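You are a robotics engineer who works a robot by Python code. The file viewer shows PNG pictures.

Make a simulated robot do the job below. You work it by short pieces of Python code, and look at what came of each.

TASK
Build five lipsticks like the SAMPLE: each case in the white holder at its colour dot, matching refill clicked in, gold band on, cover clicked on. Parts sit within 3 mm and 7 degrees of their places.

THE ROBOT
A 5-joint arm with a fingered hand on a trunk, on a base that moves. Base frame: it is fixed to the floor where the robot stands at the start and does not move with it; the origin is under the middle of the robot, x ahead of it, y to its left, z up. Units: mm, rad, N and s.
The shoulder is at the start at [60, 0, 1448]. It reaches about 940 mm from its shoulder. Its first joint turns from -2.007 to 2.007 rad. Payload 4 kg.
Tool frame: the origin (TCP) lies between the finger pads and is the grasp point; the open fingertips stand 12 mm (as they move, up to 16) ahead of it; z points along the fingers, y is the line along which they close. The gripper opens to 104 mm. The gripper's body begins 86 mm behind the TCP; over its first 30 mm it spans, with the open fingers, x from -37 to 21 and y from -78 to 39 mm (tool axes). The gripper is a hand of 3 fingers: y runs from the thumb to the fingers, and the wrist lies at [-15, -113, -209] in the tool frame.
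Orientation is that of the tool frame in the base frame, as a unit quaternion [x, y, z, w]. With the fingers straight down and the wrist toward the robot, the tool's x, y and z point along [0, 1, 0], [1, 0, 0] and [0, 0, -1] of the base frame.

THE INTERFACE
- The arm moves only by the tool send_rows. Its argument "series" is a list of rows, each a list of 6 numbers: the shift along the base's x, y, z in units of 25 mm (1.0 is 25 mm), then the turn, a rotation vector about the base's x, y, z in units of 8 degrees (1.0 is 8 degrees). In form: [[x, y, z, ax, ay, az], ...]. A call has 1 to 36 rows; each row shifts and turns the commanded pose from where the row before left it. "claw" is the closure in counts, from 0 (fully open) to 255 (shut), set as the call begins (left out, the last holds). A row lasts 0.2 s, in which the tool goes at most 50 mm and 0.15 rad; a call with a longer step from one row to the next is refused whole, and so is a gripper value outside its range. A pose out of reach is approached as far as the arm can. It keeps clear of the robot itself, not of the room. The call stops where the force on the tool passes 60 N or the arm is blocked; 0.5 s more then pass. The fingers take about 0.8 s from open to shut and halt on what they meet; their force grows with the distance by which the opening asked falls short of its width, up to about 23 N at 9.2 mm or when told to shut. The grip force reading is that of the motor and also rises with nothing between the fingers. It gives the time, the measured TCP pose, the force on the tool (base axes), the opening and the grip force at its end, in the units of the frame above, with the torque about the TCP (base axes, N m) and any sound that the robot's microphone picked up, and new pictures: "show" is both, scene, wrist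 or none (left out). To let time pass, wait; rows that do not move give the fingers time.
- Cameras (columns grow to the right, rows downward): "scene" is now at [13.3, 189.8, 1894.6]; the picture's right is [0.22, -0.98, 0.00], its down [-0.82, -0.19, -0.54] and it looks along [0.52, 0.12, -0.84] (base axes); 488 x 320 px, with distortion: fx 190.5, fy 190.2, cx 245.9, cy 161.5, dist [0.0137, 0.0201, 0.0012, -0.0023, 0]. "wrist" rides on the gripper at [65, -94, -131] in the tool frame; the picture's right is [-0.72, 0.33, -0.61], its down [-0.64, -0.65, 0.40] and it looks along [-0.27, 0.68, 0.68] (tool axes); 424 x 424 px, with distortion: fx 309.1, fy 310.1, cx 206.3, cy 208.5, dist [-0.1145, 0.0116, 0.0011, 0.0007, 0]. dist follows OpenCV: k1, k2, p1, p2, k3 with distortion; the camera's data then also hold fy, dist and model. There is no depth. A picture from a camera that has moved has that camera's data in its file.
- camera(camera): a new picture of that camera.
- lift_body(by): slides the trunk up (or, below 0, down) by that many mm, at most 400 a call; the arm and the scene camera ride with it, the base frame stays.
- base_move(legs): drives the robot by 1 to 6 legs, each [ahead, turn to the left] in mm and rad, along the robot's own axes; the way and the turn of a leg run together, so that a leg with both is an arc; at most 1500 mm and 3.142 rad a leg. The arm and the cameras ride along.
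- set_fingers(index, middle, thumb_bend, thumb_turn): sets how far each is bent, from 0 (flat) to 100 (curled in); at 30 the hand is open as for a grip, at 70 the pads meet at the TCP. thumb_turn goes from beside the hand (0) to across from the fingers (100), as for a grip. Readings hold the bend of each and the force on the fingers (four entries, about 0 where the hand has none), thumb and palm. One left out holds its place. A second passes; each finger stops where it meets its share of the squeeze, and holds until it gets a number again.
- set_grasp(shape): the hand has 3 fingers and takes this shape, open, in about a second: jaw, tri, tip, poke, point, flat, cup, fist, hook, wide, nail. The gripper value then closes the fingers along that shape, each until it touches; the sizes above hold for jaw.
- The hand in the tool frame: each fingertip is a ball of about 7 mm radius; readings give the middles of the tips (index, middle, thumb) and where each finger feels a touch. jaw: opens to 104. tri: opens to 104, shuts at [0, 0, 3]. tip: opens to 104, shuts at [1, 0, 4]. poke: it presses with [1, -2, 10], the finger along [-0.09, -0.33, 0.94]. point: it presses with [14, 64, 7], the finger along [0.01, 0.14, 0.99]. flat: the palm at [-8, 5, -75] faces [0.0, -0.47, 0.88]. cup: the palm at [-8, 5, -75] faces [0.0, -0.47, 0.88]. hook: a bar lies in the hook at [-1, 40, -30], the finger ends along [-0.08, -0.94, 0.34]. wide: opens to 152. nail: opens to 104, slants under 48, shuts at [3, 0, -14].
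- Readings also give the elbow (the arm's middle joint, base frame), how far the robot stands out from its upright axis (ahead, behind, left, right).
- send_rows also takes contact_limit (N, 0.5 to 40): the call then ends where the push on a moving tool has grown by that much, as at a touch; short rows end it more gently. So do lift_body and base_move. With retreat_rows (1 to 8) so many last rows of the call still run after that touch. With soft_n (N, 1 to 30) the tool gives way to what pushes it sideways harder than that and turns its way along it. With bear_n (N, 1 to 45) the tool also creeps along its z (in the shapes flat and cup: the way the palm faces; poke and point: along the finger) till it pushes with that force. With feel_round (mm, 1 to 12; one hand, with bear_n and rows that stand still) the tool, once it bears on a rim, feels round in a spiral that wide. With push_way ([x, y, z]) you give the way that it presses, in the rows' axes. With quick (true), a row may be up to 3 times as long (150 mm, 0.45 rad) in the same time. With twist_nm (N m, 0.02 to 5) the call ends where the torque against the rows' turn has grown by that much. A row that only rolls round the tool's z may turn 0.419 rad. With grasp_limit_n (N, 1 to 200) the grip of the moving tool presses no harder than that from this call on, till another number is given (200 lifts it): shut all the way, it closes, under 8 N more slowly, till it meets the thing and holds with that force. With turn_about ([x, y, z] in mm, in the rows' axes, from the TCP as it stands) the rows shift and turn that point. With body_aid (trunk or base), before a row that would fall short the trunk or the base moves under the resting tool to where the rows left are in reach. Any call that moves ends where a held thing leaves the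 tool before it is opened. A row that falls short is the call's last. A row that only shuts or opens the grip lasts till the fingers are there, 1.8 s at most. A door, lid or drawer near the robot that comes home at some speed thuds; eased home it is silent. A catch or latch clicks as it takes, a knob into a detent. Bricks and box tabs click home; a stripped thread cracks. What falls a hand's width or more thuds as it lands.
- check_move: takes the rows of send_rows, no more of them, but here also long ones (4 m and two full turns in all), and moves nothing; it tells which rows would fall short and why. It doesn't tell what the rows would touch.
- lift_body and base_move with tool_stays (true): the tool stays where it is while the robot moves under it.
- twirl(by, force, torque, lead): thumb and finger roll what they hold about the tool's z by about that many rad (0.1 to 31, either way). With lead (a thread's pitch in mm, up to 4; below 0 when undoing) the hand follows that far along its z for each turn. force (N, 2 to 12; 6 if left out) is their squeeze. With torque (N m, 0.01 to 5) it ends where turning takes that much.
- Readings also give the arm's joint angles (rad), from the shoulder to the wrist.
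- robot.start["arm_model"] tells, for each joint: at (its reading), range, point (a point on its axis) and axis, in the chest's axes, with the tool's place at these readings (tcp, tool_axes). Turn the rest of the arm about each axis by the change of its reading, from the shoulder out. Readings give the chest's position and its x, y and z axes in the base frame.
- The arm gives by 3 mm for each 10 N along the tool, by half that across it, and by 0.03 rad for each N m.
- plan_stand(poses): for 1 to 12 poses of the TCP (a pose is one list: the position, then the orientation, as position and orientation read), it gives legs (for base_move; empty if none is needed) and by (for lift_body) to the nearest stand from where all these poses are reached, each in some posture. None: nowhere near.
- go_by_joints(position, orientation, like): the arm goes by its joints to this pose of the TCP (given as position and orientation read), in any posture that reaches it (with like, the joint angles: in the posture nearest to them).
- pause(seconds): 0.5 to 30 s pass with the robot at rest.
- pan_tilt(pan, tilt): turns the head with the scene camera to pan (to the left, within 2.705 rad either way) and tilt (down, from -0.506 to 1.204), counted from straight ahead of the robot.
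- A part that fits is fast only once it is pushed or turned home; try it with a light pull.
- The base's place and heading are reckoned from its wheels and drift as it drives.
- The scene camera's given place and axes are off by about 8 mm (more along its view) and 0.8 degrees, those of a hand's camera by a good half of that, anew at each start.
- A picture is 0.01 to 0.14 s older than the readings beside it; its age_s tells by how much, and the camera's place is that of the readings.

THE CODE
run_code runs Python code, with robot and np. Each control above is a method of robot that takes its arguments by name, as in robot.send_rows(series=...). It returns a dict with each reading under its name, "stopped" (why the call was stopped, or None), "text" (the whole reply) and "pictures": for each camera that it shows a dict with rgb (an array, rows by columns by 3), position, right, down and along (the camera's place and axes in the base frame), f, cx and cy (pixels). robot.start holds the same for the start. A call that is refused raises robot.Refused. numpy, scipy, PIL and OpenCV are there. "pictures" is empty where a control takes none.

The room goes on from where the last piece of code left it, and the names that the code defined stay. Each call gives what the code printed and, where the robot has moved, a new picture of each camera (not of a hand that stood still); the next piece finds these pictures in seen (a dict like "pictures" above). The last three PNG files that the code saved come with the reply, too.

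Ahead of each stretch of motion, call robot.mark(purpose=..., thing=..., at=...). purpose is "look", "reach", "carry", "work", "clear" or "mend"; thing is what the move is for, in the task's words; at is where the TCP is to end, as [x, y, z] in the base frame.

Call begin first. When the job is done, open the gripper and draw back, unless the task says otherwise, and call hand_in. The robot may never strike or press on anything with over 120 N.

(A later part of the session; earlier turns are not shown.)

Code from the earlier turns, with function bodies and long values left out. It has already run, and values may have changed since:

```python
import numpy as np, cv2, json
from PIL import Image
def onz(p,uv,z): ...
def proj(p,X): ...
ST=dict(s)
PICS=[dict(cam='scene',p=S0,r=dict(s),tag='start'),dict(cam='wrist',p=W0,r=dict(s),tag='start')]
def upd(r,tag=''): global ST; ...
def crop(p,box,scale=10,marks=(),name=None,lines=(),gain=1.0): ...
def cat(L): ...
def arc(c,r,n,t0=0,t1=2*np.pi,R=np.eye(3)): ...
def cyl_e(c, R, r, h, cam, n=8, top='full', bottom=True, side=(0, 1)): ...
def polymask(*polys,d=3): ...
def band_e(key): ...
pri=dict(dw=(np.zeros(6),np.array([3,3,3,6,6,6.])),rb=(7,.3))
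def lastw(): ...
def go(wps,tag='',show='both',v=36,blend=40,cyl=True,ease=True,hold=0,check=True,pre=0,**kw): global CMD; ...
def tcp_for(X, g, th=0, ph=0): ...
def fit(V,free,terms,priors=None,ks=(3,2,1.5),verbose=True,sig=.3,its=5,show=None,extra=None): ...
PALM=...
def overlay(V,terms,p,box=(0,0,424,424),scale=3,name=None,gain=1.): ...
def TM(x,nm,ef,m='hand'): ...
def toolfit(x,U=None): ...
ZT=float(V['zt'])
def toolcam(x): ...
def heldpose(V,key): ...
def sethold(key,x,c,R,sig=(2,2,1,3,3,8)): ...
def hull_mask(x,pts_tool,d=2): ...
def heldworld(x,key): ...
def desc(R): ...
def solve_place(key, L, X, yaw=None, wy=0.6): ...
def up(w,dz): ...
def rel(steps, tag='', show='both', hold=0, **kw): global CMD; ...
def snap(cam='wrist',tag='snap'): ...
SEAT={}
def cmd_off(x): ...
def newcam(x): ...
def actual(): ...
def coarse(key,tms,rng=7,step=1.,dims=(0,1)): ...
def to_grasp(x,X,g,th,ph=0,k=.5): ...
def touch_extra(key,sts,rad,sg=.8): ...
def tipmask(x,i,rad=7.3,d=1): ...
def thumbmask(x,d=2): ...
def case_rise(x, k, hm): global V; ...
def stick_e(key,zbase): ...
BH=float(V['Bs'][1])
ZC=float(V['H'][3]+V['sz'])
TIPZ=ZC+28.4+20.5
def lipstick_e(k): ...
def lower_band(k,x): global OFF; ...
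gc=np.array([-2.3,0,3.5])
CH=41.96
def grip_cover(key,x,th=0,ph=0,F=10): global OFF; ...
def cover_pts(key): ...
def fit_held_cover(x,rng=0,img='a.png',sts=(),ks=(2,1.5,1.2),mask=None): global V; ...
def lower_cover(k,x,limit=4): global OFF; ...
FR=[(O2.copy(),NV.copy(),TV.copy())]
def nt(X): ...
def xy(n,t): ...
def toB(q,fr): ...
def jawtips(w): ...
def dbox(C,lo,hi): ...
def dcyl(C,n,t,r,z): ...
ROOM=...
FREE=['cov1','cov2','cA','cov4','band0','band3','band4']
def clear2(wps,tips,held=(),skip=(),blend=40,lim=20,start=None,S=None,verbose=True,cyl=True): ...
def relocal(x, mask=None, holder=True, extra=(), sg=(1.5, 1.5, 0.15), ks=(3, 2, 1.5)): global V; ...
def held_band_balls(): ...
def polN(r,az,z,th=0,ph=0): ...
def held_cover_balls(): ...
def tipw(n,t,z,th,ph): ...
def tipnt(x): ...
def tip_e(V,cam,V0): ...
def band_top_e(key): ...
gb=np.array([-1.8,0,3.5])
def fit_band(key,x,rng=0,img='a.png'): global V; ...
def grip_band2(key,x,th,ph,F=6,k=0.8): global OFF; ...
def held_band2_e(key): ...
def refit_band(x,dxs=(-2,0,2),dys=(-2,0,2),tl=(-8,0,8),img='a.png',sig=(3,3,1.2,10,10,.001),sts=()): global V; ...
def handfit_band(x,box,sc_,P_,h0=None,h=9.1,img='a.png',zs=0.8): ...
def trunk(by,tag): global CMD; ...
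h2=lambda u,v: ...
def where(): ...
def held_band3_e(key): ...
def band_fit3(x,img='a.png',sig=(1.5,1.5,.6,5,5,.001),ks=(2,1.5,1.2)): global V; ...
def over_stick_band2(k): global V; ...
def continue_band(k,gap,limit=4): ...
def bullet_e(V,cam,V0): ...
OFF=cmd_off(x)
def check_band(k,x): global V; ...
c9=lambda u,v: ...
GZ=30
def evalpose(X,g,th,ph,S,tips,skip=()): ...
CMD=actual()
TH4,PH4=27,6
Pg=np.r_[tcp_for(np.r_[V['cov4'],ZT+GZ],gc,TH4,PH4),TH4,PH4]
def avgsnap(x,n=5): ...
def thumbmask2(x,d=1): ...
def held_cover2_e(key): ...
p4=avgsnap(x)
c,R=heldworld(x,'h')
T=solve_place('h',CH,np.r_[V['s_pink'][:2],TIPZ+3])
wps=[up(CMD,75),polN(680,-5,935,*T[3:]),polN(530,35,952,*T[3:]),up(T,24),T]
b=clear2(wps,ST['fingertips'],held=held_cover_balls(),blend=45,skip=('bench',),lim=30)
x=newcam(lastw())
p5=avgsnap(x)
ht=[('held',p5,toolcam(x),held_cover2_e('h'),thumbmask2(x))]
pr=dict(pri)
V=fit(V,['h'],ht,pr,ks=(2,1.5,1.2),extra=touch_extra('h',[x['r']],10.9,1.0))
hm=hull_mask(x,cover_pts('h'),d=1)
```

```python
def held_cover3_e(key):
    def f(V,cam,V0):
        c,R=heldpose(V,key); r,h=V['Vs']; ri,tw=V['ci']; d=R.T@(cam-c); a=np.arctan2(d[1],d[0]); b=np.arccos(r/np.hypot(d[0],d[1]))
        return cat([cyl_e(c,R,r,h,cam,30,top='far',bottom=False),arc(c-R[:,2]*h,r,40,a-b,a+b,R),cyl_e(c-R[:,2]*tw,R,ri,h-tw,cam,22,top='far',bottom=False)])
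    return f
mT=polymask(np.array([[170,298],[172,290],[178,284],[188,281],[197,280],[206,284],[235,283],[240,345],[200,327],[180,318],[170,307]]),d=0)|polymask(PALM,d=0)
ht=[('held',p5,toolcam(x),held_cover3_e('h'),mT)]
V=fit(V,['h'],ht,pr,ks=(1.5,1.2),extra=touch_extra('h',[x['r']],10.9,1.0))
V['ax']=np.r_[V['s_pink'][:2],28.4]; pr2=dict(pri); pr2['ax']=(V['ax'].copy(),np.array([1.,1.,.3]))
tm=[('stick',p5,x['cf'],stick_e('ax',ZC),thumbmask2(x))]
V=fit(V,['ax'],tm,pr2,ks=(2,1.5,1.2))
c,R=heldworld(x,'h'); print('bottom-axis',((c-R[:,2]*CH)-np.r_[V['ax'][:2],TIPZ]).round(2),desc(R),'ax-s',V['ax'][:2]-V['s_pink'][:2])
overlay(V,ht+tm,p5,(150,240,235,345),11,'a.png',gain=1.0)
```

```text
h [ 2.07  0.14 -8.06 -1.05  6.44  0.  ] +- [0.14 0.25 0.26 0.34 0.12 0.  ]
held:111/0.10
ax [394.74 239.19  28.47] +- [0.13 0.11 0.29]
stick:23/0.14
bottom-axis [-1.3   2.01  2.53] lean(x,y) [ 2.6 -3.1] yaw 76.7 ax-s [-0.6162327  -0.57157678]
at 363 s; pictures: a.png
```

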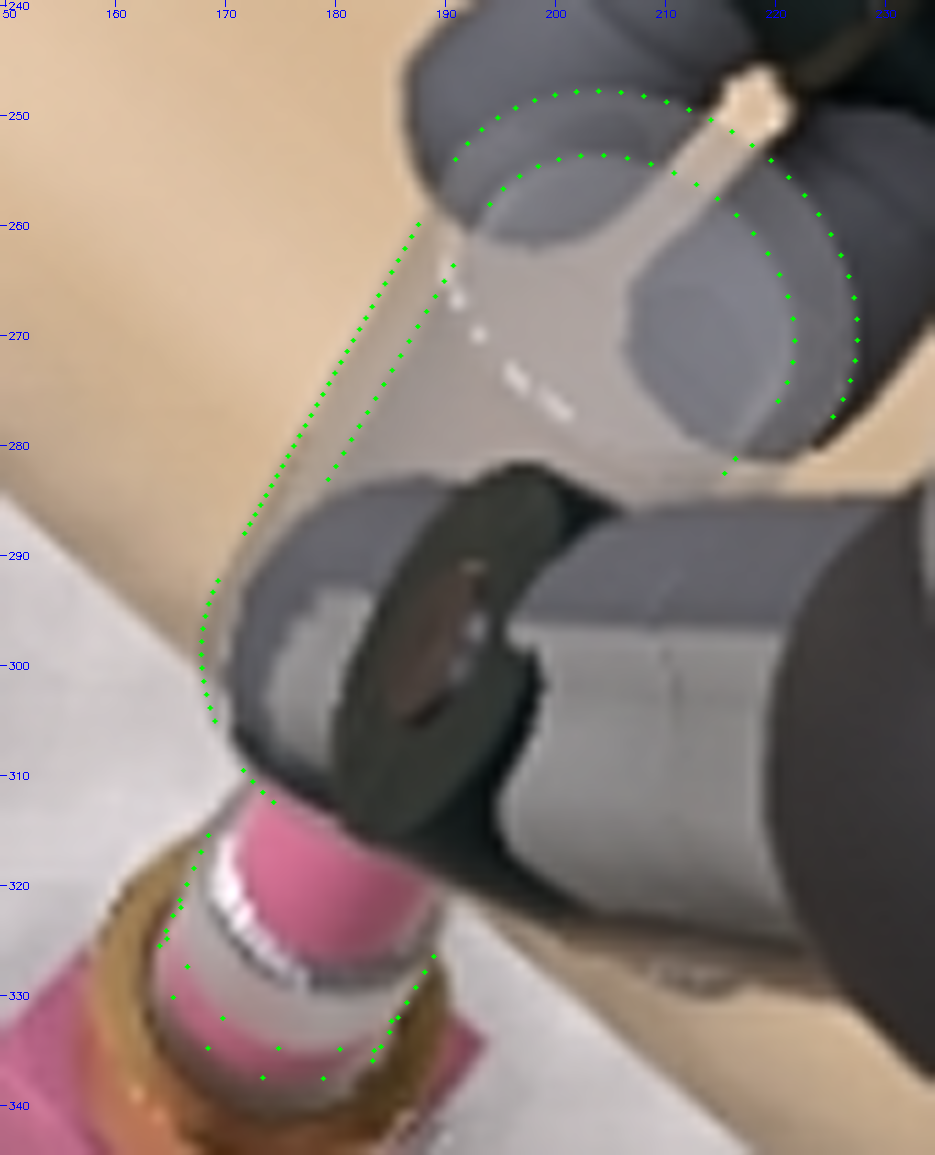

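```python
x2=lower_cover('pink',x)
crop(x2['p'],(140,238,250,370),7,name='a.png',gain=1.1)
```

```text
plan [394.4 240.2 919.5] [20.6  4.7] lean(x,y) [ 0. -0.] yaw 80.5
t 365.6 P [395.8, 241.1, 883.0] th,ph [20.9  4.7] yaw 47.4 F [-0.5, 0.4, 2.8] M [0.02, -0.06, 0.01] w 15.6 gf 9.8 stop stopped in row 13: the force on the tool changed by as much as was asked; the commanded pose now lies on the row's line, as far along as the tool got
    ['touch: [[4.3, 9.0, 1.5], [-9.0, 8.0, 4.2], [-0.2, -10.9, 3.0]]', 'heard: snap', "stopped in row 13: the force on the tool changed by as much as was asked; the commanded pose now lies on the row's line, as far along as the tool got"]
   ff [4.3, 6.3, 0.1, 0.1, 10.6, 0.1]
   cam-derived [395.4 240.8 883.7  20.8   4.6] minus cmd [ 0.4  0.2  4.6 -0.  -0.1]
   gap to band top (if no slip) 1.0 ['heard: snap']
at 366 s; pictures: scene, wrist, a.png
```

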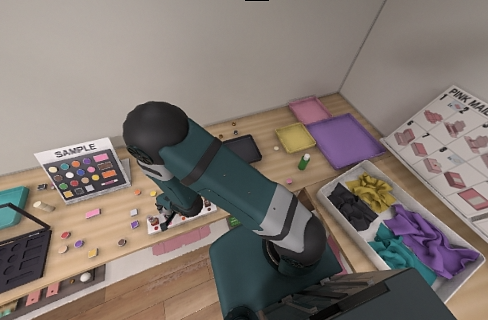

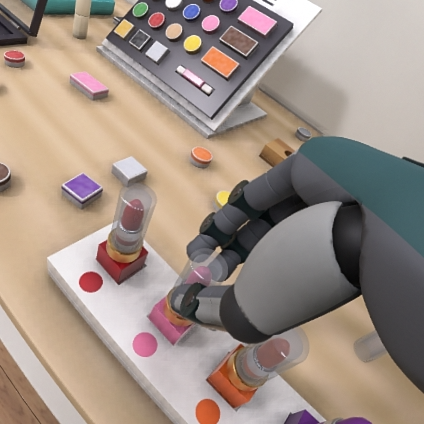

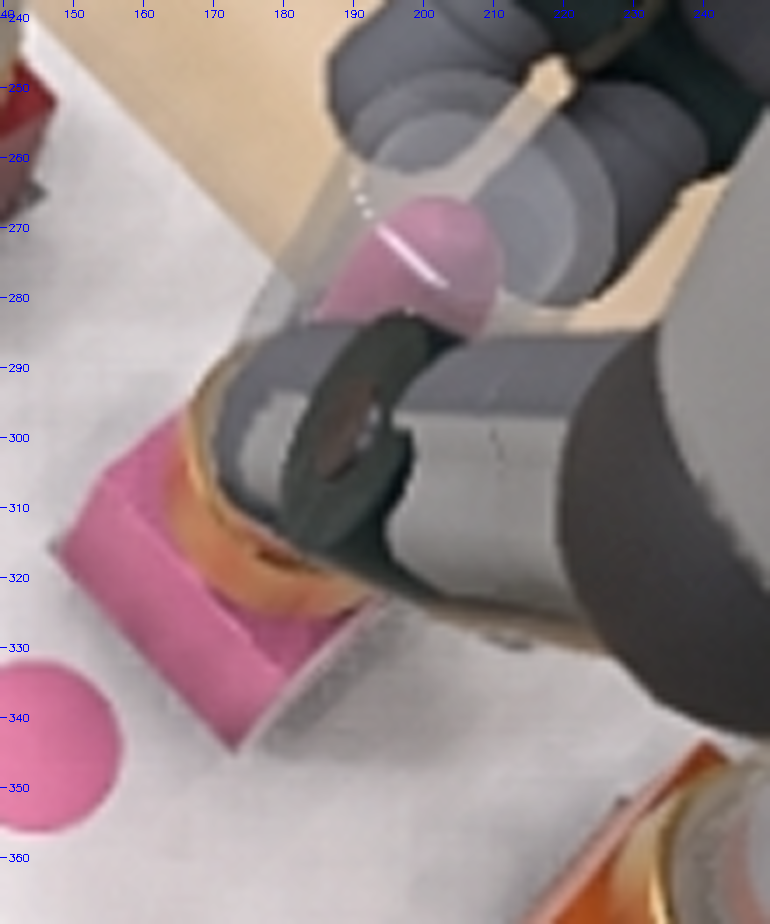

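```python
SEAT['pink']=3
CMD[2]=actual()[2]-0.8
def pull_cover(k,box=(130,250,235,355)):
    x0=newcam(lastw()); pts=cover_pts('h')
    robot.mark(purpose='work',thing='cover of the '+k+' lipstick (light pull)',at=up(CMD,4)[:3].round(1).tolist())
    r=rel([(0,0,2),(0,0,2)],'pullc_'+k,contact_limit=6)
    x1=newcam(lastw())
    Image.fromarray(np.hstack([crop(x_['p'],box,6,gain=1.2) for x_ in (x0,x1)])).save('a.png')
    a=case_rise(x0,k,hull_mask(x0,pts)); b=case_rise(x1,k,hull_mask(x1,pts))
    print('   rise',round(b-a,1),'hand',round(toolfit(x1)[0][2]-toolfit(x0)[0][2],1))
pull_cover('pink')
```

```text
t 366.4 P [395.2, 239.8, 887.0] th,ph [20.9  4.7] yaw 47.4 F [0.4, -0.1, -0.6] M [0.03, 0.01, 0.01] w 15.6 gf 9.6 stop None
    ['touch: [[4.0, 8.9, 2.0], [-8.9, 8.5, 4.3], [0.4, -11.4, 3.0]]']
   ff [4.1, 6.2, 0.0, 0.1, 10.3, 0.1]
   cam-derived [395.1 240.4 887.6  20.8   4.7] minus cmd [ 0.2 -0.2  0.6  0.  -0. ]
   case rise (score,mm) [(np.float64(5.01), 1.35), (np.float64(5.01), 1.35)]
   case rise (score,mm) [(np.float64(4.71), 3.32), (np.float64(4.87), 4.37)]
   rise 3.0 hand 3.5
at 366 s; pictures: scene, wrist, a.png
```

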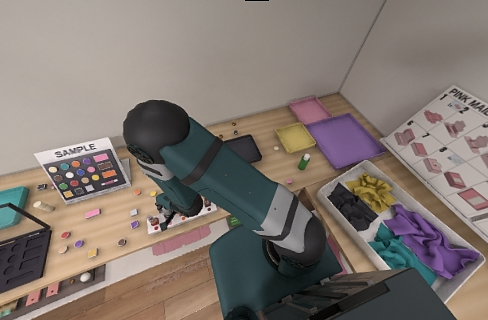

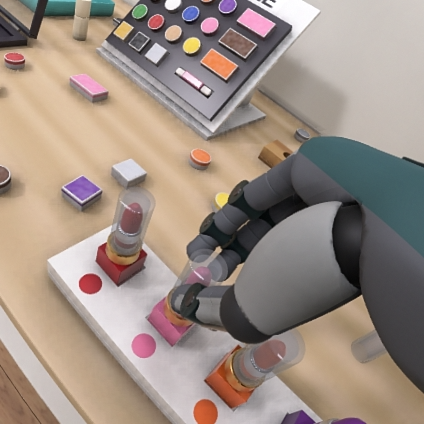

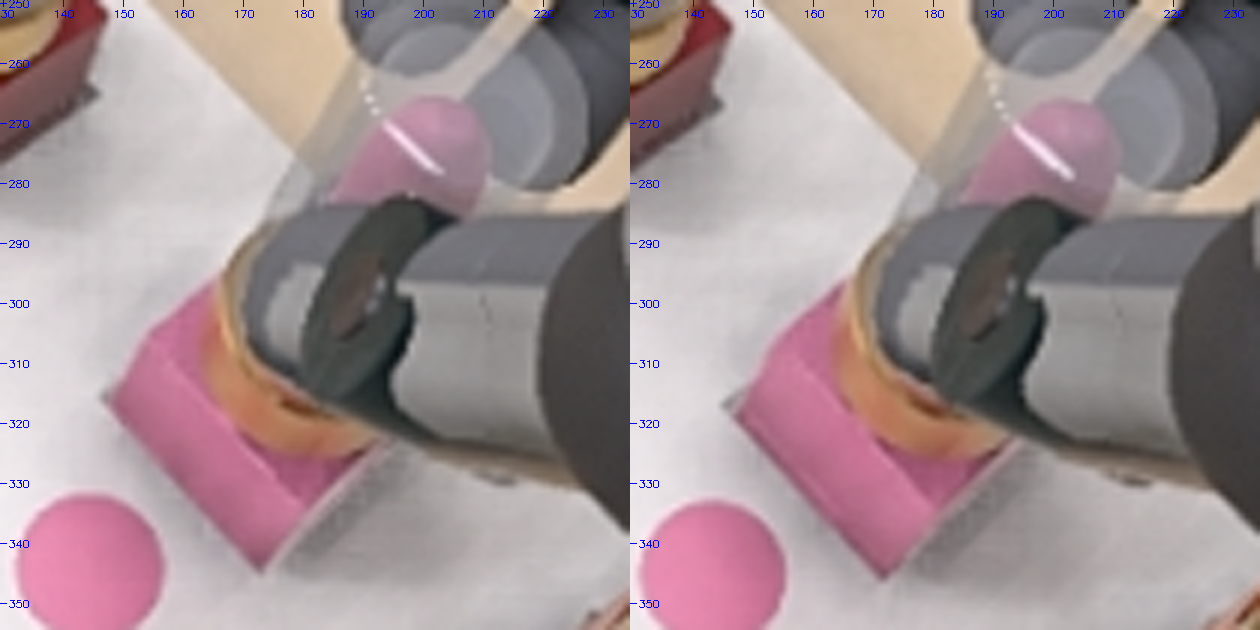

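```python
w0=up(CMD,-3.5); w1=up(w0,42)
Pg=np.r_[tcp_for(np.r_[V['band3'],ZT+7.3],gb,0.3,0.5),0.3,0.5]
wps=[polN(560,30,930,12,3),up(Pg,70),up(Pg,26)]
clear2([w1]+wps+[Pg],jawtips(36),start=w0,blend=20,skip=('holder',),lim=22)
robot.mark(purpose='clear',thing='finished pink lipstick',at=w1[:3].round(1).tolist())
rel([(0,0,-2),(0,0,-1.5)],'down_pink',show='none')
go([w1],'rel_pink',pre=1,claw=165,v=30,show='none')
robot.mark(purpose='reach',thing='gold band for the purple lipstick',at=Pg[:3].round(1).tolist())
go(wps,'pre_band3',v=42,blend=45,hold=1)
x=newcam(lastw()); fit_band('band3',x,5)
```

```text
clearance {'bench': (-0.1, 'middletip'), 'blacktray': (13.0, 'thumb'), 'stick_pink': (5.3, 'thumbtip'), 'band3': (5.8, 'thumbtip')}
t 367.0 P [395.8, 240.8, 885.0] th,ph [20.7  4.7] yaw 47.3 F [-0.8, -0.1, -1.0] M [0.01, -0.05, 0.02] w 15.6 gf 10.0 stop None
    ['touch: [[3.8, 9.6, 2.1], [-8.5, 8.7, 4.2], [0.5, -11.0, 2.5]]']
   ff [4.3, 6.2, 0.0, 0.0, 10.3, 0.1]
t 369.0 P [395.6, 241.0, 926.1] th,ph [20.6  4.6] yaw 47.4 F [0.7, 0.3, 0.3] M [0.02, 0.03, -0.02] w 37.0 gf 0.1 stop None
t 372.5 P [874.9, 80.8, 835.7] th,ph [0.3 0.3] yaw 23.0 F [0.9, -0.3, 0.2] M [-0.02, -0.02, -0.03] w 37.0 gf 0.1 stop None
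   cam-derived [874.3  80.6 835.6   0.3   0.3] minus cmd [-1.  -0.2 -1.2  0.  -0.2]
   coarse band3 [ 3. -2.] 4.79
band3 [878.82  77.24] +- [0.06 0.07]
b@109:29/0.08
   moved [ 2.8 -1.9] [ 801.3 -267.9]
at 373 s; pictures: scene, wrist, a.png
```

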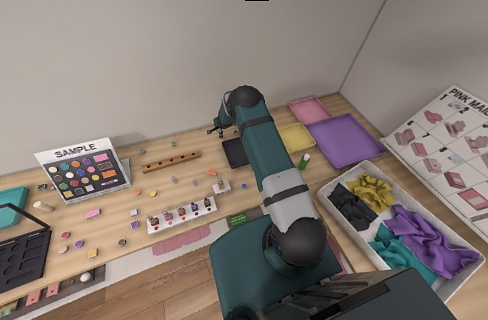

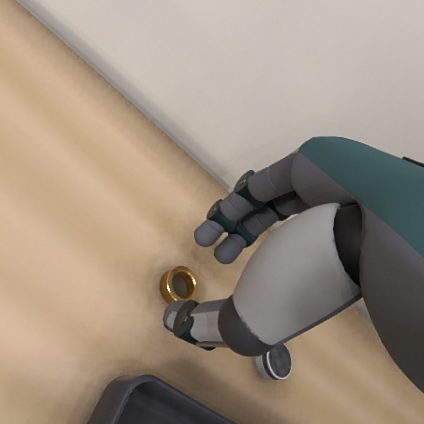

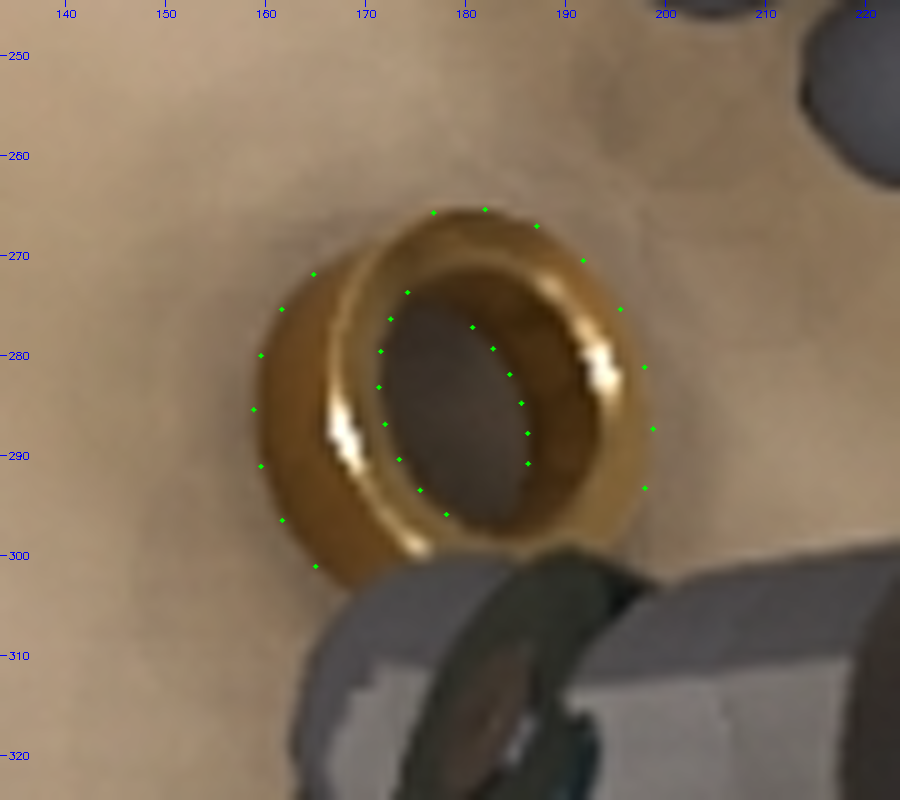

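```python
def grip_band2(key,x,th,ph,F=6,k=0.8):
    global OFF
    T=to_grasp(x,np.r_[V[key],ZT+7.3],gb,th,ph,k=k); OFF=cmd_off(x)
    d0=T-CMD; d0[2]+=12
    r=rel([d0/2,d0/2,(0,0,-4),(0,0,-4),(0,0,-2.5),(0,0,-1.5),(0,0,-1)],'at_'+key,contact_limit=2,show='wrist')
    if r['stopped']: CMD[2]=actual()[2]-0.5
    r=rel([(0,0,0.3 if r['stopped'] else 0)],'grip_'+key,hold=4,claw=255,grasp_limit_n=F)
    print('   tips',r['fingertips'])
    x=newcam(lastw())
    sethold('h',x,[*V[key],ZT+BH],np.eye(3),sig=(2.5,2.5,.6,4,4,.001)); print('   expected',V['h'].round(1))
    m=thumbmask(x,1)|tipmask(x,0,8.3,1)|tipmask(x,1,8.3,1)
    coarse('h',[('held',x['p'],toolcam(x),held_band3_e('h'),m)],3,0.5)
    band_fit3(x,sig=(1,1,.4,2,2,.001))
    return x
gb=np.array([-2.1,0,3.5])
x=grip_band2('band3',x,0.3,0.5)
```

```text
Pg [878.   79.1 810.8] off [-1.  -0.2 -1.2]
t 374.9 P [879.6, 79.4, 811.7] th,ph [0.2 0.3] yaw 22.8 F [-0.3, 0.5, 0.2] M [0.01, 0.02, -0.04] w 37.8 gf 0.0 stop stopped in row 7: the force on the tool changed by as much as was asked; the commanded pose now lies on the row's line, as far along as the tool got
    ['touch: [-, -, [3.8, -30.2, 11.3]]', "stopped in row 7: the force on the tool changed by as much as was asked; the commanded pose now lies on the row's line, as far along as the tool got"]
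   ff [0.1, 0.0, 0.1, 0.1, 0.7, 0.0]
   cam-derived [879.4  80.  812.2   0.2   0.3] minus cmd [ 0.6  0.7  1.3 -0.1 -0.2]
t 376.9 P [878.5, 79.4, 813.0] th,ph [0.2 0.3] yaw 22.8 F [0.4, 0.0, 0.6] M [-0.01, 0.0, 0.03] w 16.7 gf 5.0 stop None
    ['mean force: [-0.19, -0.19, 0.61]', 'touch: [[3.3, 13.6, 4.8], [-8.1, 11.4, 4.8], [1.9, -11.0, 3.9]]']
   ff [2.9, 1.5, 0.0, 0.0, 4.4, 0.1]
   cam-derived [879.   79.7 812.8   0.2   0.3] minus cmd [ 0.2  0.4  0.8 -0.1 -0.2]
   tips [[7.1, 16.9, 4.5], [-11.3, 15.1, 4.5], [-0.5, -15.8, 3.4]]
   expected [-2.3 -1.1  3.7  0.   0.   0. ]
   coarse h [0.5 2.5] 4.0
h [-1.86  1.29  3.62  0.2  -0.33 -0.  ] +- [0.18 0.27 0.37 0.68 0.67 0.  ]
held:26/0.09
   held top [880.9  78.5 809.2] lean(x,y) [0.1 0.4] yaw -0.0
at 377 s; pictures: scene, wrist, a.png
```

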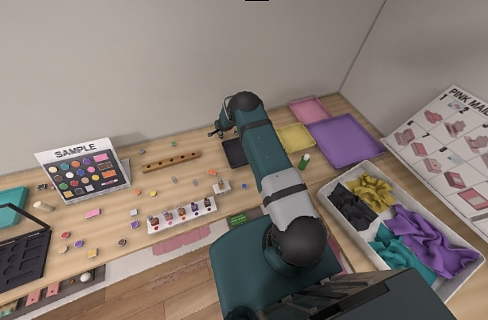

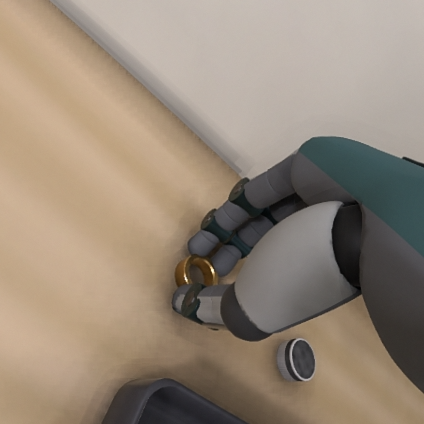

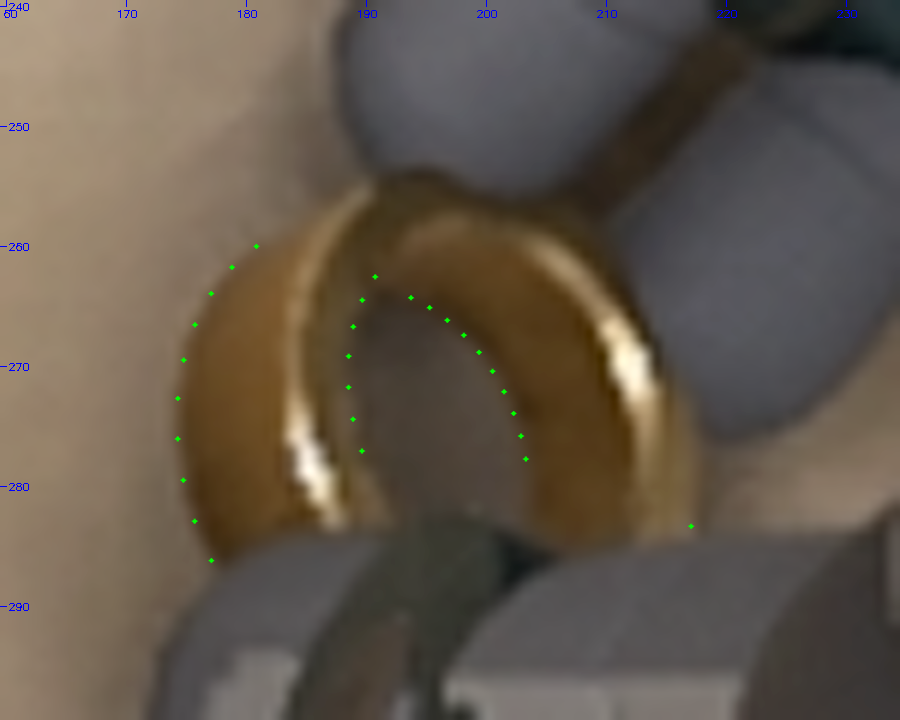

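```python
FREE.remove('band3')
T=solve_place('h',BH,np.r_[V['s_purple'][:2],TIPZ+3]); Tt=solve_place('h',BH,np.r_[V['s_purple'][:2],ZC])
wps=[up(CMD,75),polN(520,28,915,*T[3:]),up(T,13),T]
b=clear2(wps,ST['fingertips'],held=held_band_balls(),blend=40,skip=('bench',),lim=25)
clear2([Tt],jawtips(36),start=T,skip=('bench','holder'),lim=20)
assert min(v[0] for k,v in b.items() if k!='stick_purple')>8
robot.mark(purpose='carry',thing='gold band onto the purple lipstick',at=Tt[:3].round(1).tolist())
go(wps,'over_b_purple',v=36,blend=40,hold=1)
x,d=over_stick_band2('purple')
```

```text
plan [438.  137.1 904.6] [0.5 0.5] lean(x,y) [-0.  0.] yaw 36.1
   plan [438.  137.1 852.7] [0.5 0.5] lean(x,y) [-0.  0.] yaw 36.1
   clearance {'blacktray': (19.9, 'thumb'), 'stick_orange': (24.5, 'index'), 'stick_purple': (4.0, 'held')}
   clearance {'case_orange': (19.5, 'indextip'), 'stick_orange': (16.8, 'index'), 'case_purple': (6.3, 'indextip'), 'stick_purple': (10.4, 'indextip')}
t 380.7 P [437.3, 135.9, 904.7] th,ph [0.5 0.2] yaw 59.1 F [0.7, -0.4, 0.0] M [-0.05, -0.02, -0.01] w 17.9 gf 5.8 stop None
    ['touch: [[3.9, 11.2, 3.9], [-7.5, 10.5, 4.0], [1.2, -9.4, 3.2]]']
   cam-derived [437.  137.3 904.5   0.6   0.2] minus cmd [-1.   0.2 -0.   0.1 -0.3]
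h [-1.7   1.3   3.7  -0.13 -0.55 -0.  ] +- [0.16 0.27 0.34 0.68 0.56 0.  ]
held:24/0.06
   held top [439.1 137.6 900.8] lean(x,y) [-0.1  0. ] yaw 36.2
W [0.27 0.06 0.02] +- [0.38 0.38 0.05]
e111 [ 0.01  0.71 -0.37  0.72  3.84 -1.66] +- [0.31 0.36 0.28 0.71 0.56 0.71]
H:126/0.08 rack:25/0.13
s_purple [439.32 137.72  23.49] +- [0.07 0.05 0.3 ]
stick@111:63/0.19
   band-axis [-0.16 -0.25 51.36] lean(x,y) [-0.3  0. ] yaw 36.1
at 381 s; pictures: scene, wrist, a.png
```

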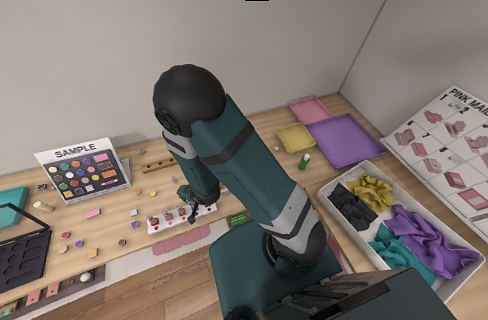

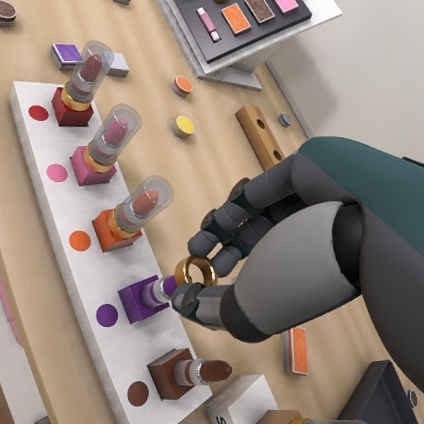

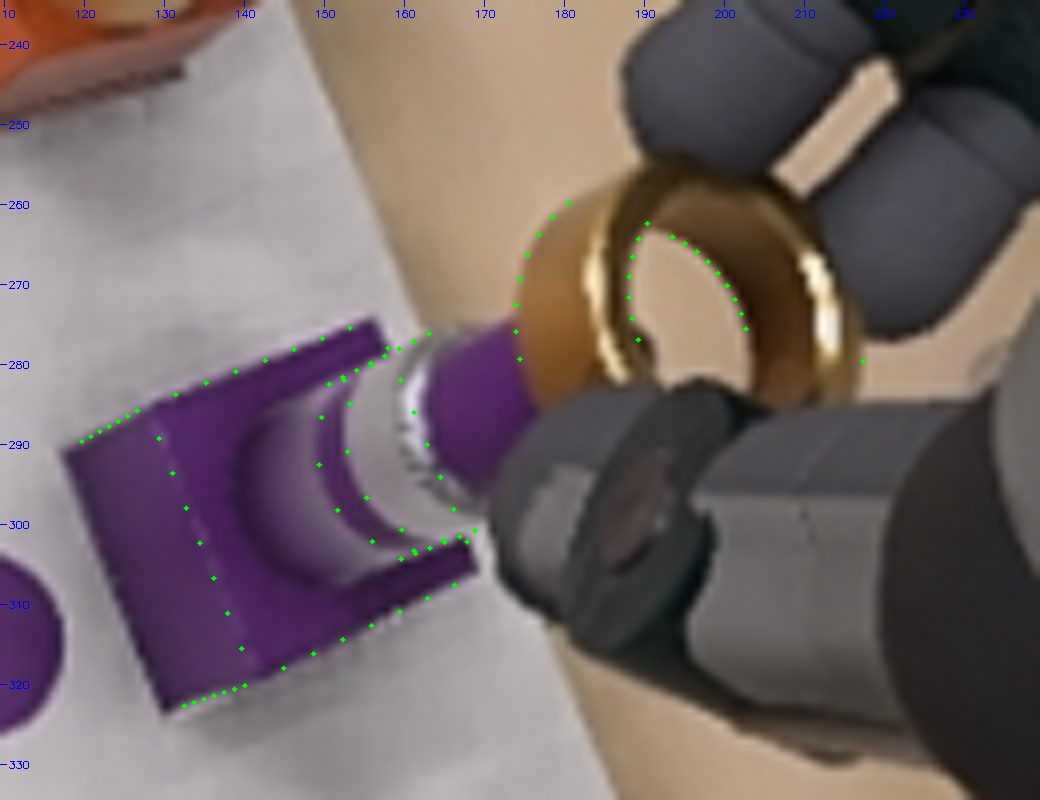

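```python
x=lower_band('purple',x)
```

```text
plan [437.2 137.5 897.7] [0.7 0.2] lean(x,y) [-0.  0.] yaw 35.9
t 384.3 P [437.8, 137.4, 851.6] th,ph [0.7 0.4] yaw 58.8 F [-0.4, 0.7, 2.0] M [0.01, -0.01, 0.01] w 17.9 gf 5.9 stop stopped in row 14: the force on the tool changed by as much as was asked; the commanded pose now lies on the row's line, as far along as the tool got
    ['touch: [[4.3, 11.8, 4.4], [-8.0, 10.4, 3.5], [0.5, -9.9, 2.9]]', "stopped in row 14: the force on the tool changed by as much as was asked; the commanded pose now lies on the row's line, as far along as the tool got"]
   ff [3.6, 2.4, 0.0, 0.1, 5.2, 0.0]
   cam-derived [438.3 138.  851.9   0.7   0.4] minus cmd [ 0.3  0.6  2.8 -0.   0. ]
   gap to case top (if no slip) -0.9 []
at 384 s; pictures: scene, wrist, a.png
```

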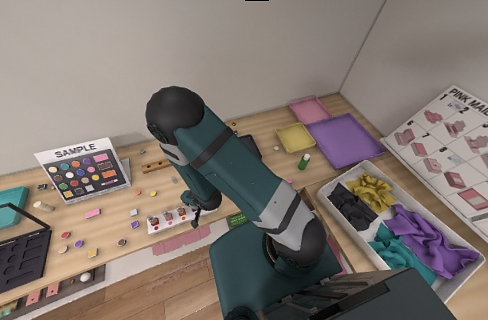

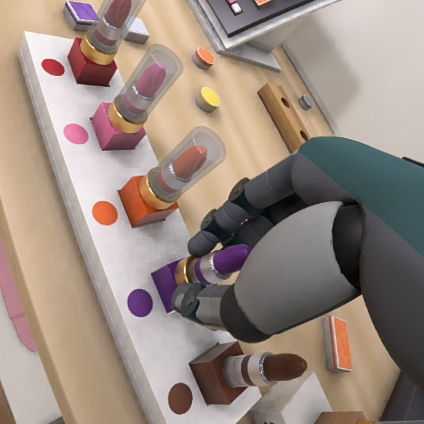

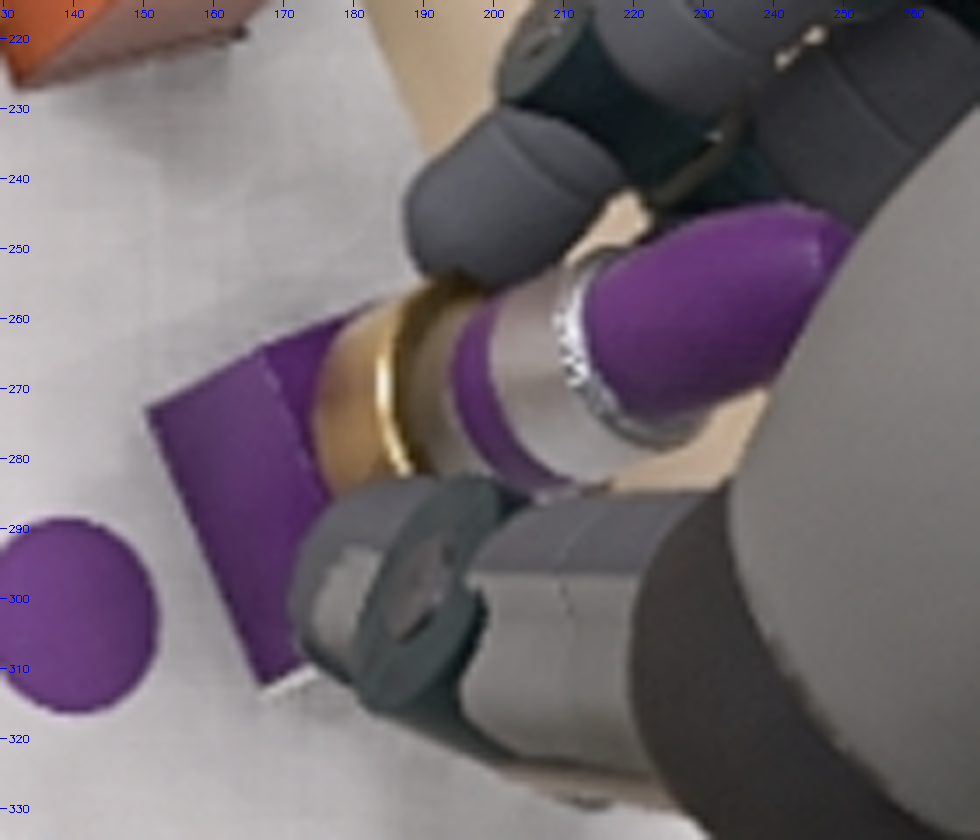

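```python
SEAT['purple']=2
xp=[q for q in PICS if q['tag']=='grip_band3' and q['cam']=='wrist'][-1]; qp=toB(newcam(xp)['cf'](V),FR[-1])
print('pan top',onz(qp,np.array([302.5,359.5]),809.5).round(1),'tray corner',onz(qp,np.array([170,381.]),828).round(1),onz(qp,np.array([245,420.]),828).round(1),'wall',onz(qp,np.array([245,180.]),800).round(1),onz(qp,np.array([100,58.]),800).round(1))
w1=up(CMD,62); w2=polN(470,32,925,0,-3)
clear2([w1,w2],jawtips(36),skip=('bench','holder'),lim=20,blend=12)
robot.mark(purpose='clear',thing='gold band on the purple case',at=w1[:3].round(1).tolist())
go([w1],'rel_band_purple',pre=1,claw=165,v=30,show='wrist')
xa=newcam(lastw()); check_band('purple',xa); crop(xa['p'],(80,220,240,380),6,name='a.png')
robot.mark(purpose='reach',thing='gold band near the wall',at=np.r_[xy(806,-378),818].round(1).tolist())
r=upd(robot.set_grasp(shape='point'),'point'); print(r['bend'],r['fingertips'],r['shape'])
```

```text
pan top [ 797.9 -359.9  809.5] tray corner [ 741.1 -263.   828. ] [ 742.4 -305.2  828. ] wall [ 909.  -277.7  800. ] [ 897.2 -136.5  800. ]
   clearance {'case_orange': (18.5, 'indextip'), 'stick_orange': (16.7, 'index'), 'case_purple': (4.7, 'indextip'), 'stick_purple': (10.5, 'indextip')}
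t 386.6 P [438.5, 137.5, 914.2] th,ph [0.8 0.3] yaw 58.8 F [-0.8, -0.2, 0.5] M [0.02, -0.02, -0.01] w 36.6 gf 0.0 stop None
   cam-derived [437.2 137.8 915.1   0.8   0.3] minus cmd [-0.9  0.4  1.   0.  -0.1]
W [0.11 0.1  0.  ] +- [0.27 0.27 0.03]
e113 [-0.29  1.35  0.63  1.27  2.57 -0.67] +- [0.24 0.28 0.21 0.64 0.52 0.6 ]
H:126/0.07 rack:25/0.10 cov2:5/0.14
bo [439.27 137.91 851.33] +- [0.45 0.2  0.97]
b@113:31/0.22
   band top above case 11.4
[27.0, 97.0, 100.0, 60.0] [[13.4, 63.7, -0.5], [-10.1, -8.2, -51.7], [19.2, 33.2, -27.3]] point
at 388 s; pictures: scene, wrist, a.png
```

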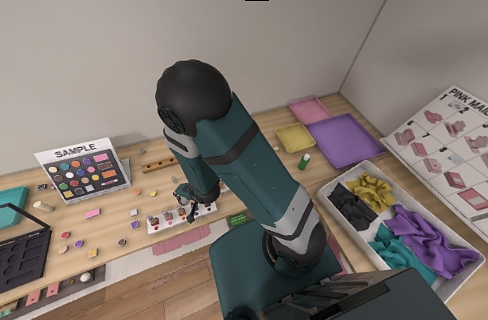

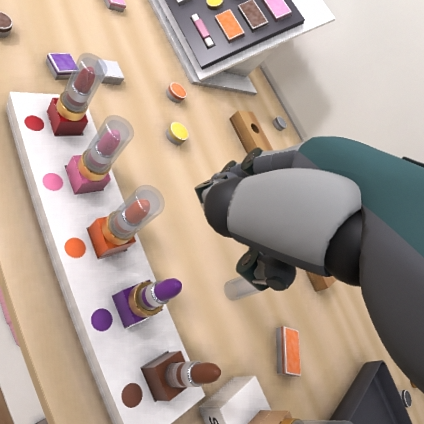

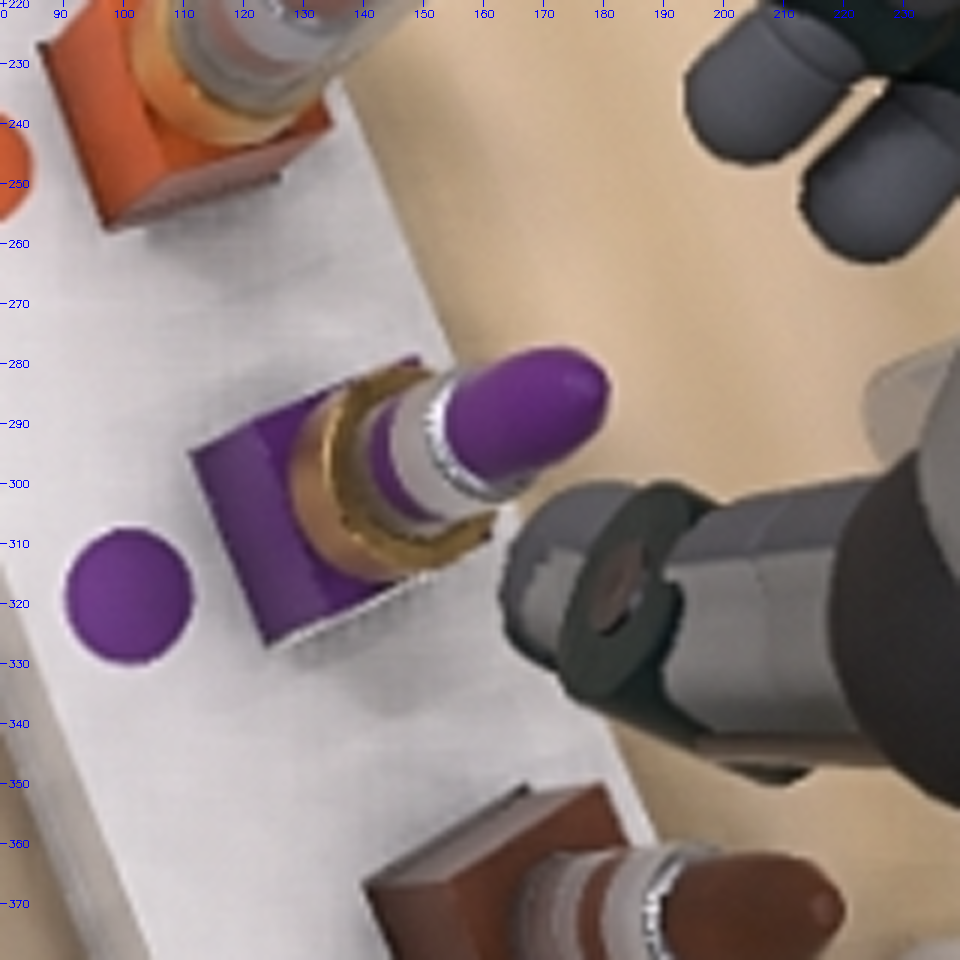

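```python
ROOM['darkpan']=lambda C:dcyl(C,798,-360,13.5,810); ROOM['blacktray']=lambda C:dbox(C,(565,-432,790),(744,-248,829))
V['band4']=xy(867.5,-371)
TIP=np.array([13.7,63.4,-0.2]); TIPS=[list(TIP),[-10.1,-8.2,-51.7],[19.2,33.2,-27.3]]
nb,tb=nt(V['band4'])
wH=tipw(nb-2,tb,858,0,-6)
wps=[polN(480,30,930,0,-2),tipw(800,-250,915,0,-5),tipw(nb-4,tb+5,885,0,-6),wH]
clear2(wps,TIPS,blend=45,lim=25)
clear2([tipw(nb,tb,809.5,0,-6),tipw(836,-398,809.5,0,-6)],TIPS,blend=2,lim=25,start=wH)
go(wps,'over_band4',v=42,blend=45,hold=1); print(ST['fingertips'])
x=newcam(lastw())
mP=polymask(np.array([[192,186],[215,168],[250,146],[300,138],[424,150],[424,424],[340,290],[240,295],[232,245],[205,225]]),d=1)
tm=[TM(x,'b',band_e('band4'),mP)]; b0=V['band4'].copy(); coarse('band4',tm,5,1.0)
V=fit(V,['band4'],tm,{'band4':(V['band4'].copy(),np.array([3.,3]))},ks=(2.5,1.5,1.2)); print(nt(V['band4']),'tip',tipnt(x))
overlay(V,tm,x['p'],(135,165,245,260),9,'a.png')
```

```text
clearance {}
   clearance {'bench': (2.3, 'indextip'), 'blacktray': (24.0, 'middle'), 'band4': (-7.3, 'indextip')}
t 391.8 P [923.1, -19.0, 864.5] th,ph [ 0.1 -6.2] yaw 14.2 F [0.5, 0.5, -1.0] M [-0.03, 0.0, 0.0] w 0.2 gf 0.1 stop None
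   cam-derived [921.9 -18.2 864.8   0.1  -6.1] minus cmd [ 0.3  1.8  0.4  0.1 -0.1]
[[13.3, 62.5, 0.4], [-10.0, -7.3, -57.7], [16.8, 31.6, -26.8]]
   coarse band4 [1. 0.] 5.29
band4 [982.03   9.94] +- [0.07 0.08]
b@114:31/0.12
[ 868.5 -370.9] tip [ 866.5 -369.4  858.3]
at 392 s; pictures: scene, wrist, a.png
```

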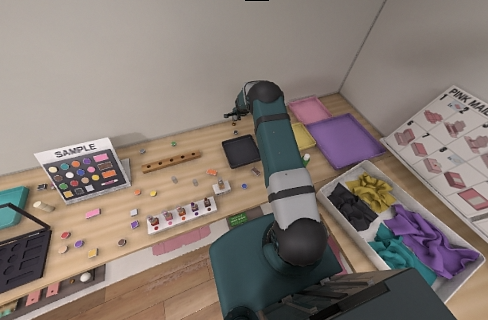

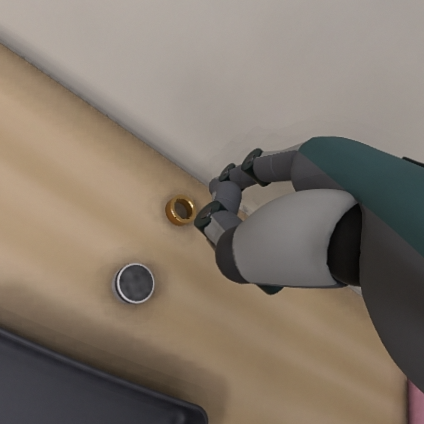

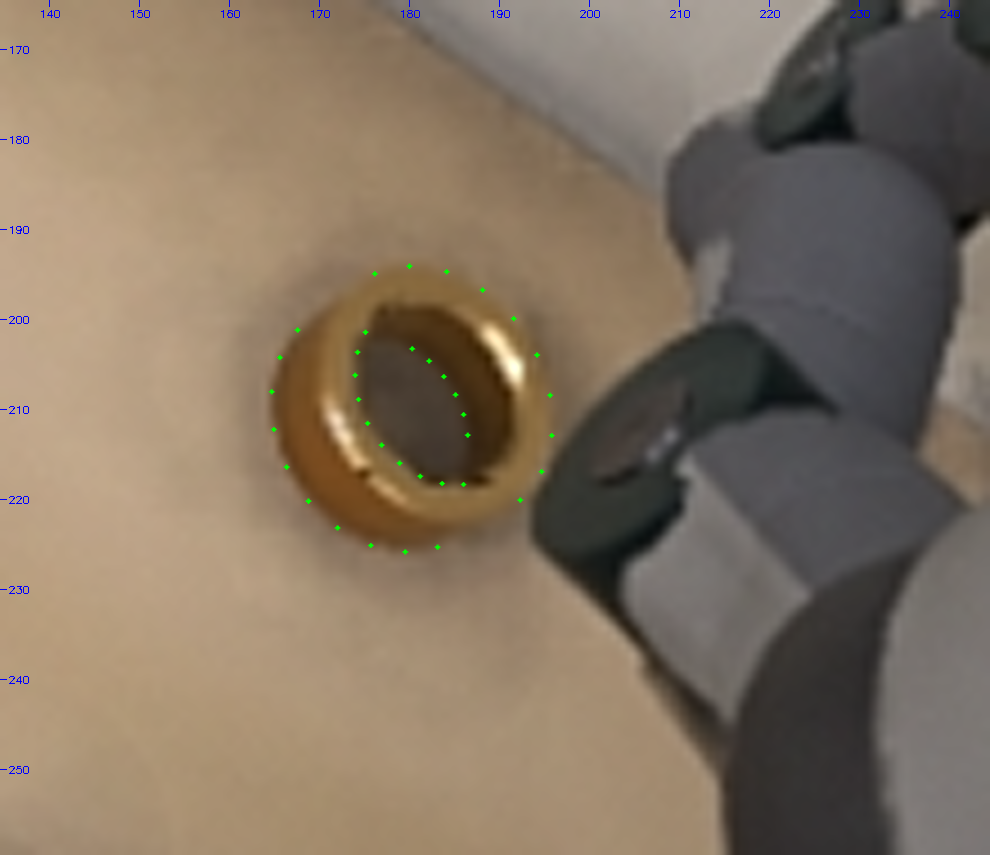

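```python
TIP=np.array([13.5,63.2,0]); OFF=cmd_off(x); nb,tb=nt(V['band4'])
o3=-OFF[:3]*0.7
wA=tipw(nb,tb,824,0,-6); wA[:3]+=o3; d=wA-CMD
rel([d*0.3,d*0.4,d*0.3],'above_hole4',show='none')
r=rel([(0,0,-4),(0,0,-4),(0,0,-3.5),(0,0,-2.5)],'into_band4',contact_limit=2)
x=newcam(lastw()); print('tip',tipnt(x),ST['fingertips'])
crop(x['p'],(175,150,265,230),10,name='a.png',gain=1.2)
```

```text
t 392.8 P [924.6, -19.6, 831.3] th,ph [ 0.  -6.1] yaw 14.2 F [-0.2, 0.7, -0.5] M [-0.01, 0.01, 0.01] w 0.2 gf 0.1 stop None
   ff [0.1, 0.0, 0.0, 0.0, 0.0, 0.1]
t 393.9 P [924.8, -18.8, 816.8] th,ph [-0.1 -6.1] yaw 14.2 F [-0.1, -0.8, 0.0] M [0.02, 0.03, -0.01] w 0.2 gf 0.1 stop None
   ff [0.1, 0.0, 0.0, 0.1, 0.1, 0.0]
   cam-derived [924.5 -18.7 815.4   0.   -6. ] minus cmd [ 0.4  1.  -1.   0.  -0. ]
tip [ 868.5 -371.2  808.7] [[13.3, 62.5, 0.4], [-10.0, -7.3, -57.7], [16.8, 31.6, -26.8]]
at 394 s; pictures: scene, wrist, a.png
```

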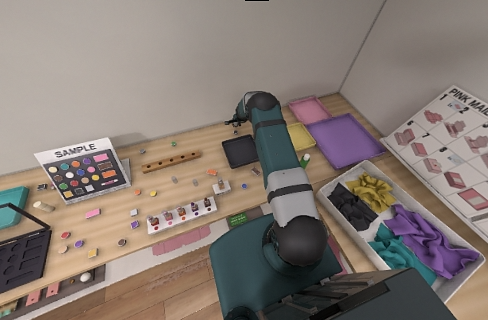

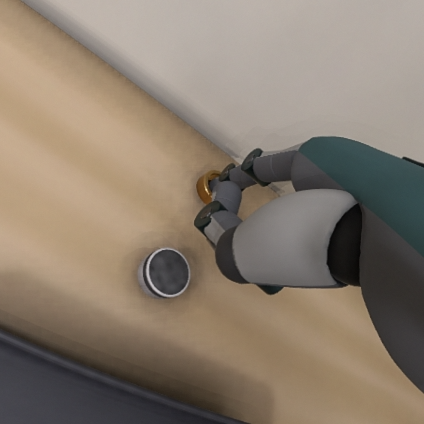

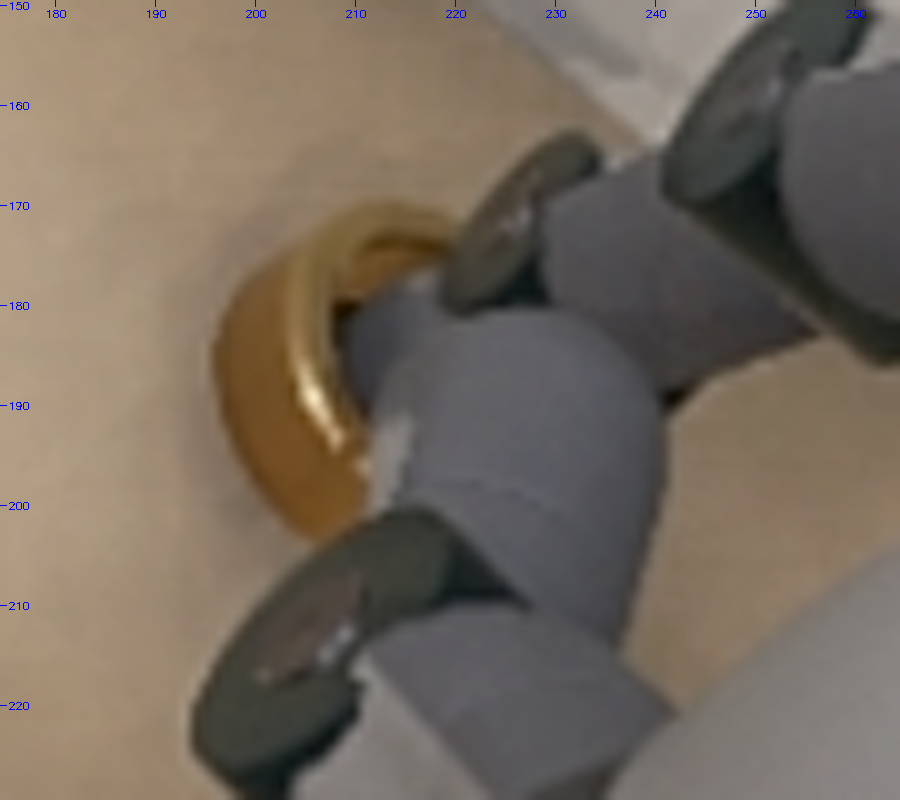

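```python
wE=tipw(834,-400,810.7,0,-6); wE[:3]+=o3; d=wE-CMD
robot.mark(purpose='work',thing='gold band (slide it away from the wall)',at=wE[:3].round(1).tolist())
rel([d*f for f in (.12,.25,.3,.22,.11)],'drag_band4',show='none',hold=1)
V['band4']=xy(835.2,-399)
Pg=np.r_[tcp_for(np.r_[V['band4'],ZT+7.3],gb,0.3,0.5),0.3,0.5]
robot.mark(purpose='reach',thing='gold band for the brown lipstick',at=Pg[:3].round(1).tolist())
rel([(0,0,7),(0,0,12),(0,0,12)],'out_band4',show='none')
w1=CMD*0.45+up(Pg,55)*0.55; w1[2]=868
clear2([w1],TIPS,lim=20); clear2([w1,up(Pg,50),up(Pg,26),Pg],jawtips(36),blend=12,lim=20)
go([w1,up(Pg,50),up(Pg,26)],'pre_band4',v=15,blend=15,claw=165,hold=1); print(ST['shape'],ST['fingertips'])
x=newcam(lastw()); fit_band('band4',x,4)
```

```text
t 395.3 P [903.5, -57.1, 817.2] th,ph [-0.1 -5.8] yaw 11.6 F [0.1, 0.3, -0.3] M [0.01, -0.02, -0.02] w 0.2 gf 0.1 stop None
   ff [0.1, 0.1, 0.0, 0.0, 0.0, 0.0]
t 396.3 P [903.8, -56.0, 849.2] th,ph [-0.1 -5.8] yaw 11.6 F [-0.1, 0.3, 0.4] M [-0.01, 0.0, -0.02] w 0.2 gf 0.1 stop None
   ff [0.0, 0.0, 0.0, 0.1, 0.0, 0.0]
   clearance {}
   clearance {'wall': (15.1, 'middle'), 'bench': (-0.1, 'middletip'), 'darkpan': (11.1, 'thumb'), 'blacktray': (10.7, 'thumbtip'), 'band4': (5.8, 'thumbtip')}
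t 398.3 P [963.7, -27.6, 835.6] th,ph [0.5 0.6] yaw 12.2 F [-1.1, 0.8, 0.7] M [-0.02, 0.0, 0.02] w 0.2 gf 0.0 stop None
   cam-derived [963.3 -27.2 836.    0.5   0.6] minus cmd [ 1.  -0.2 -0.8  0.2  0.1]
point [[13.3, 62.5, 0.4], [-10.0, -7.3, -57.7], [16.8, 31.6, -26.8]]
   coarse band4 [-1. -2.] 4.77
band4 [962.   -30.89] +- [0.05 0.06]
b@116:36/0.16
   moved [-0.8 -1.8] [ 833.8 -400.4]
at 398 s; pictures: scene, wrist, a.png
```

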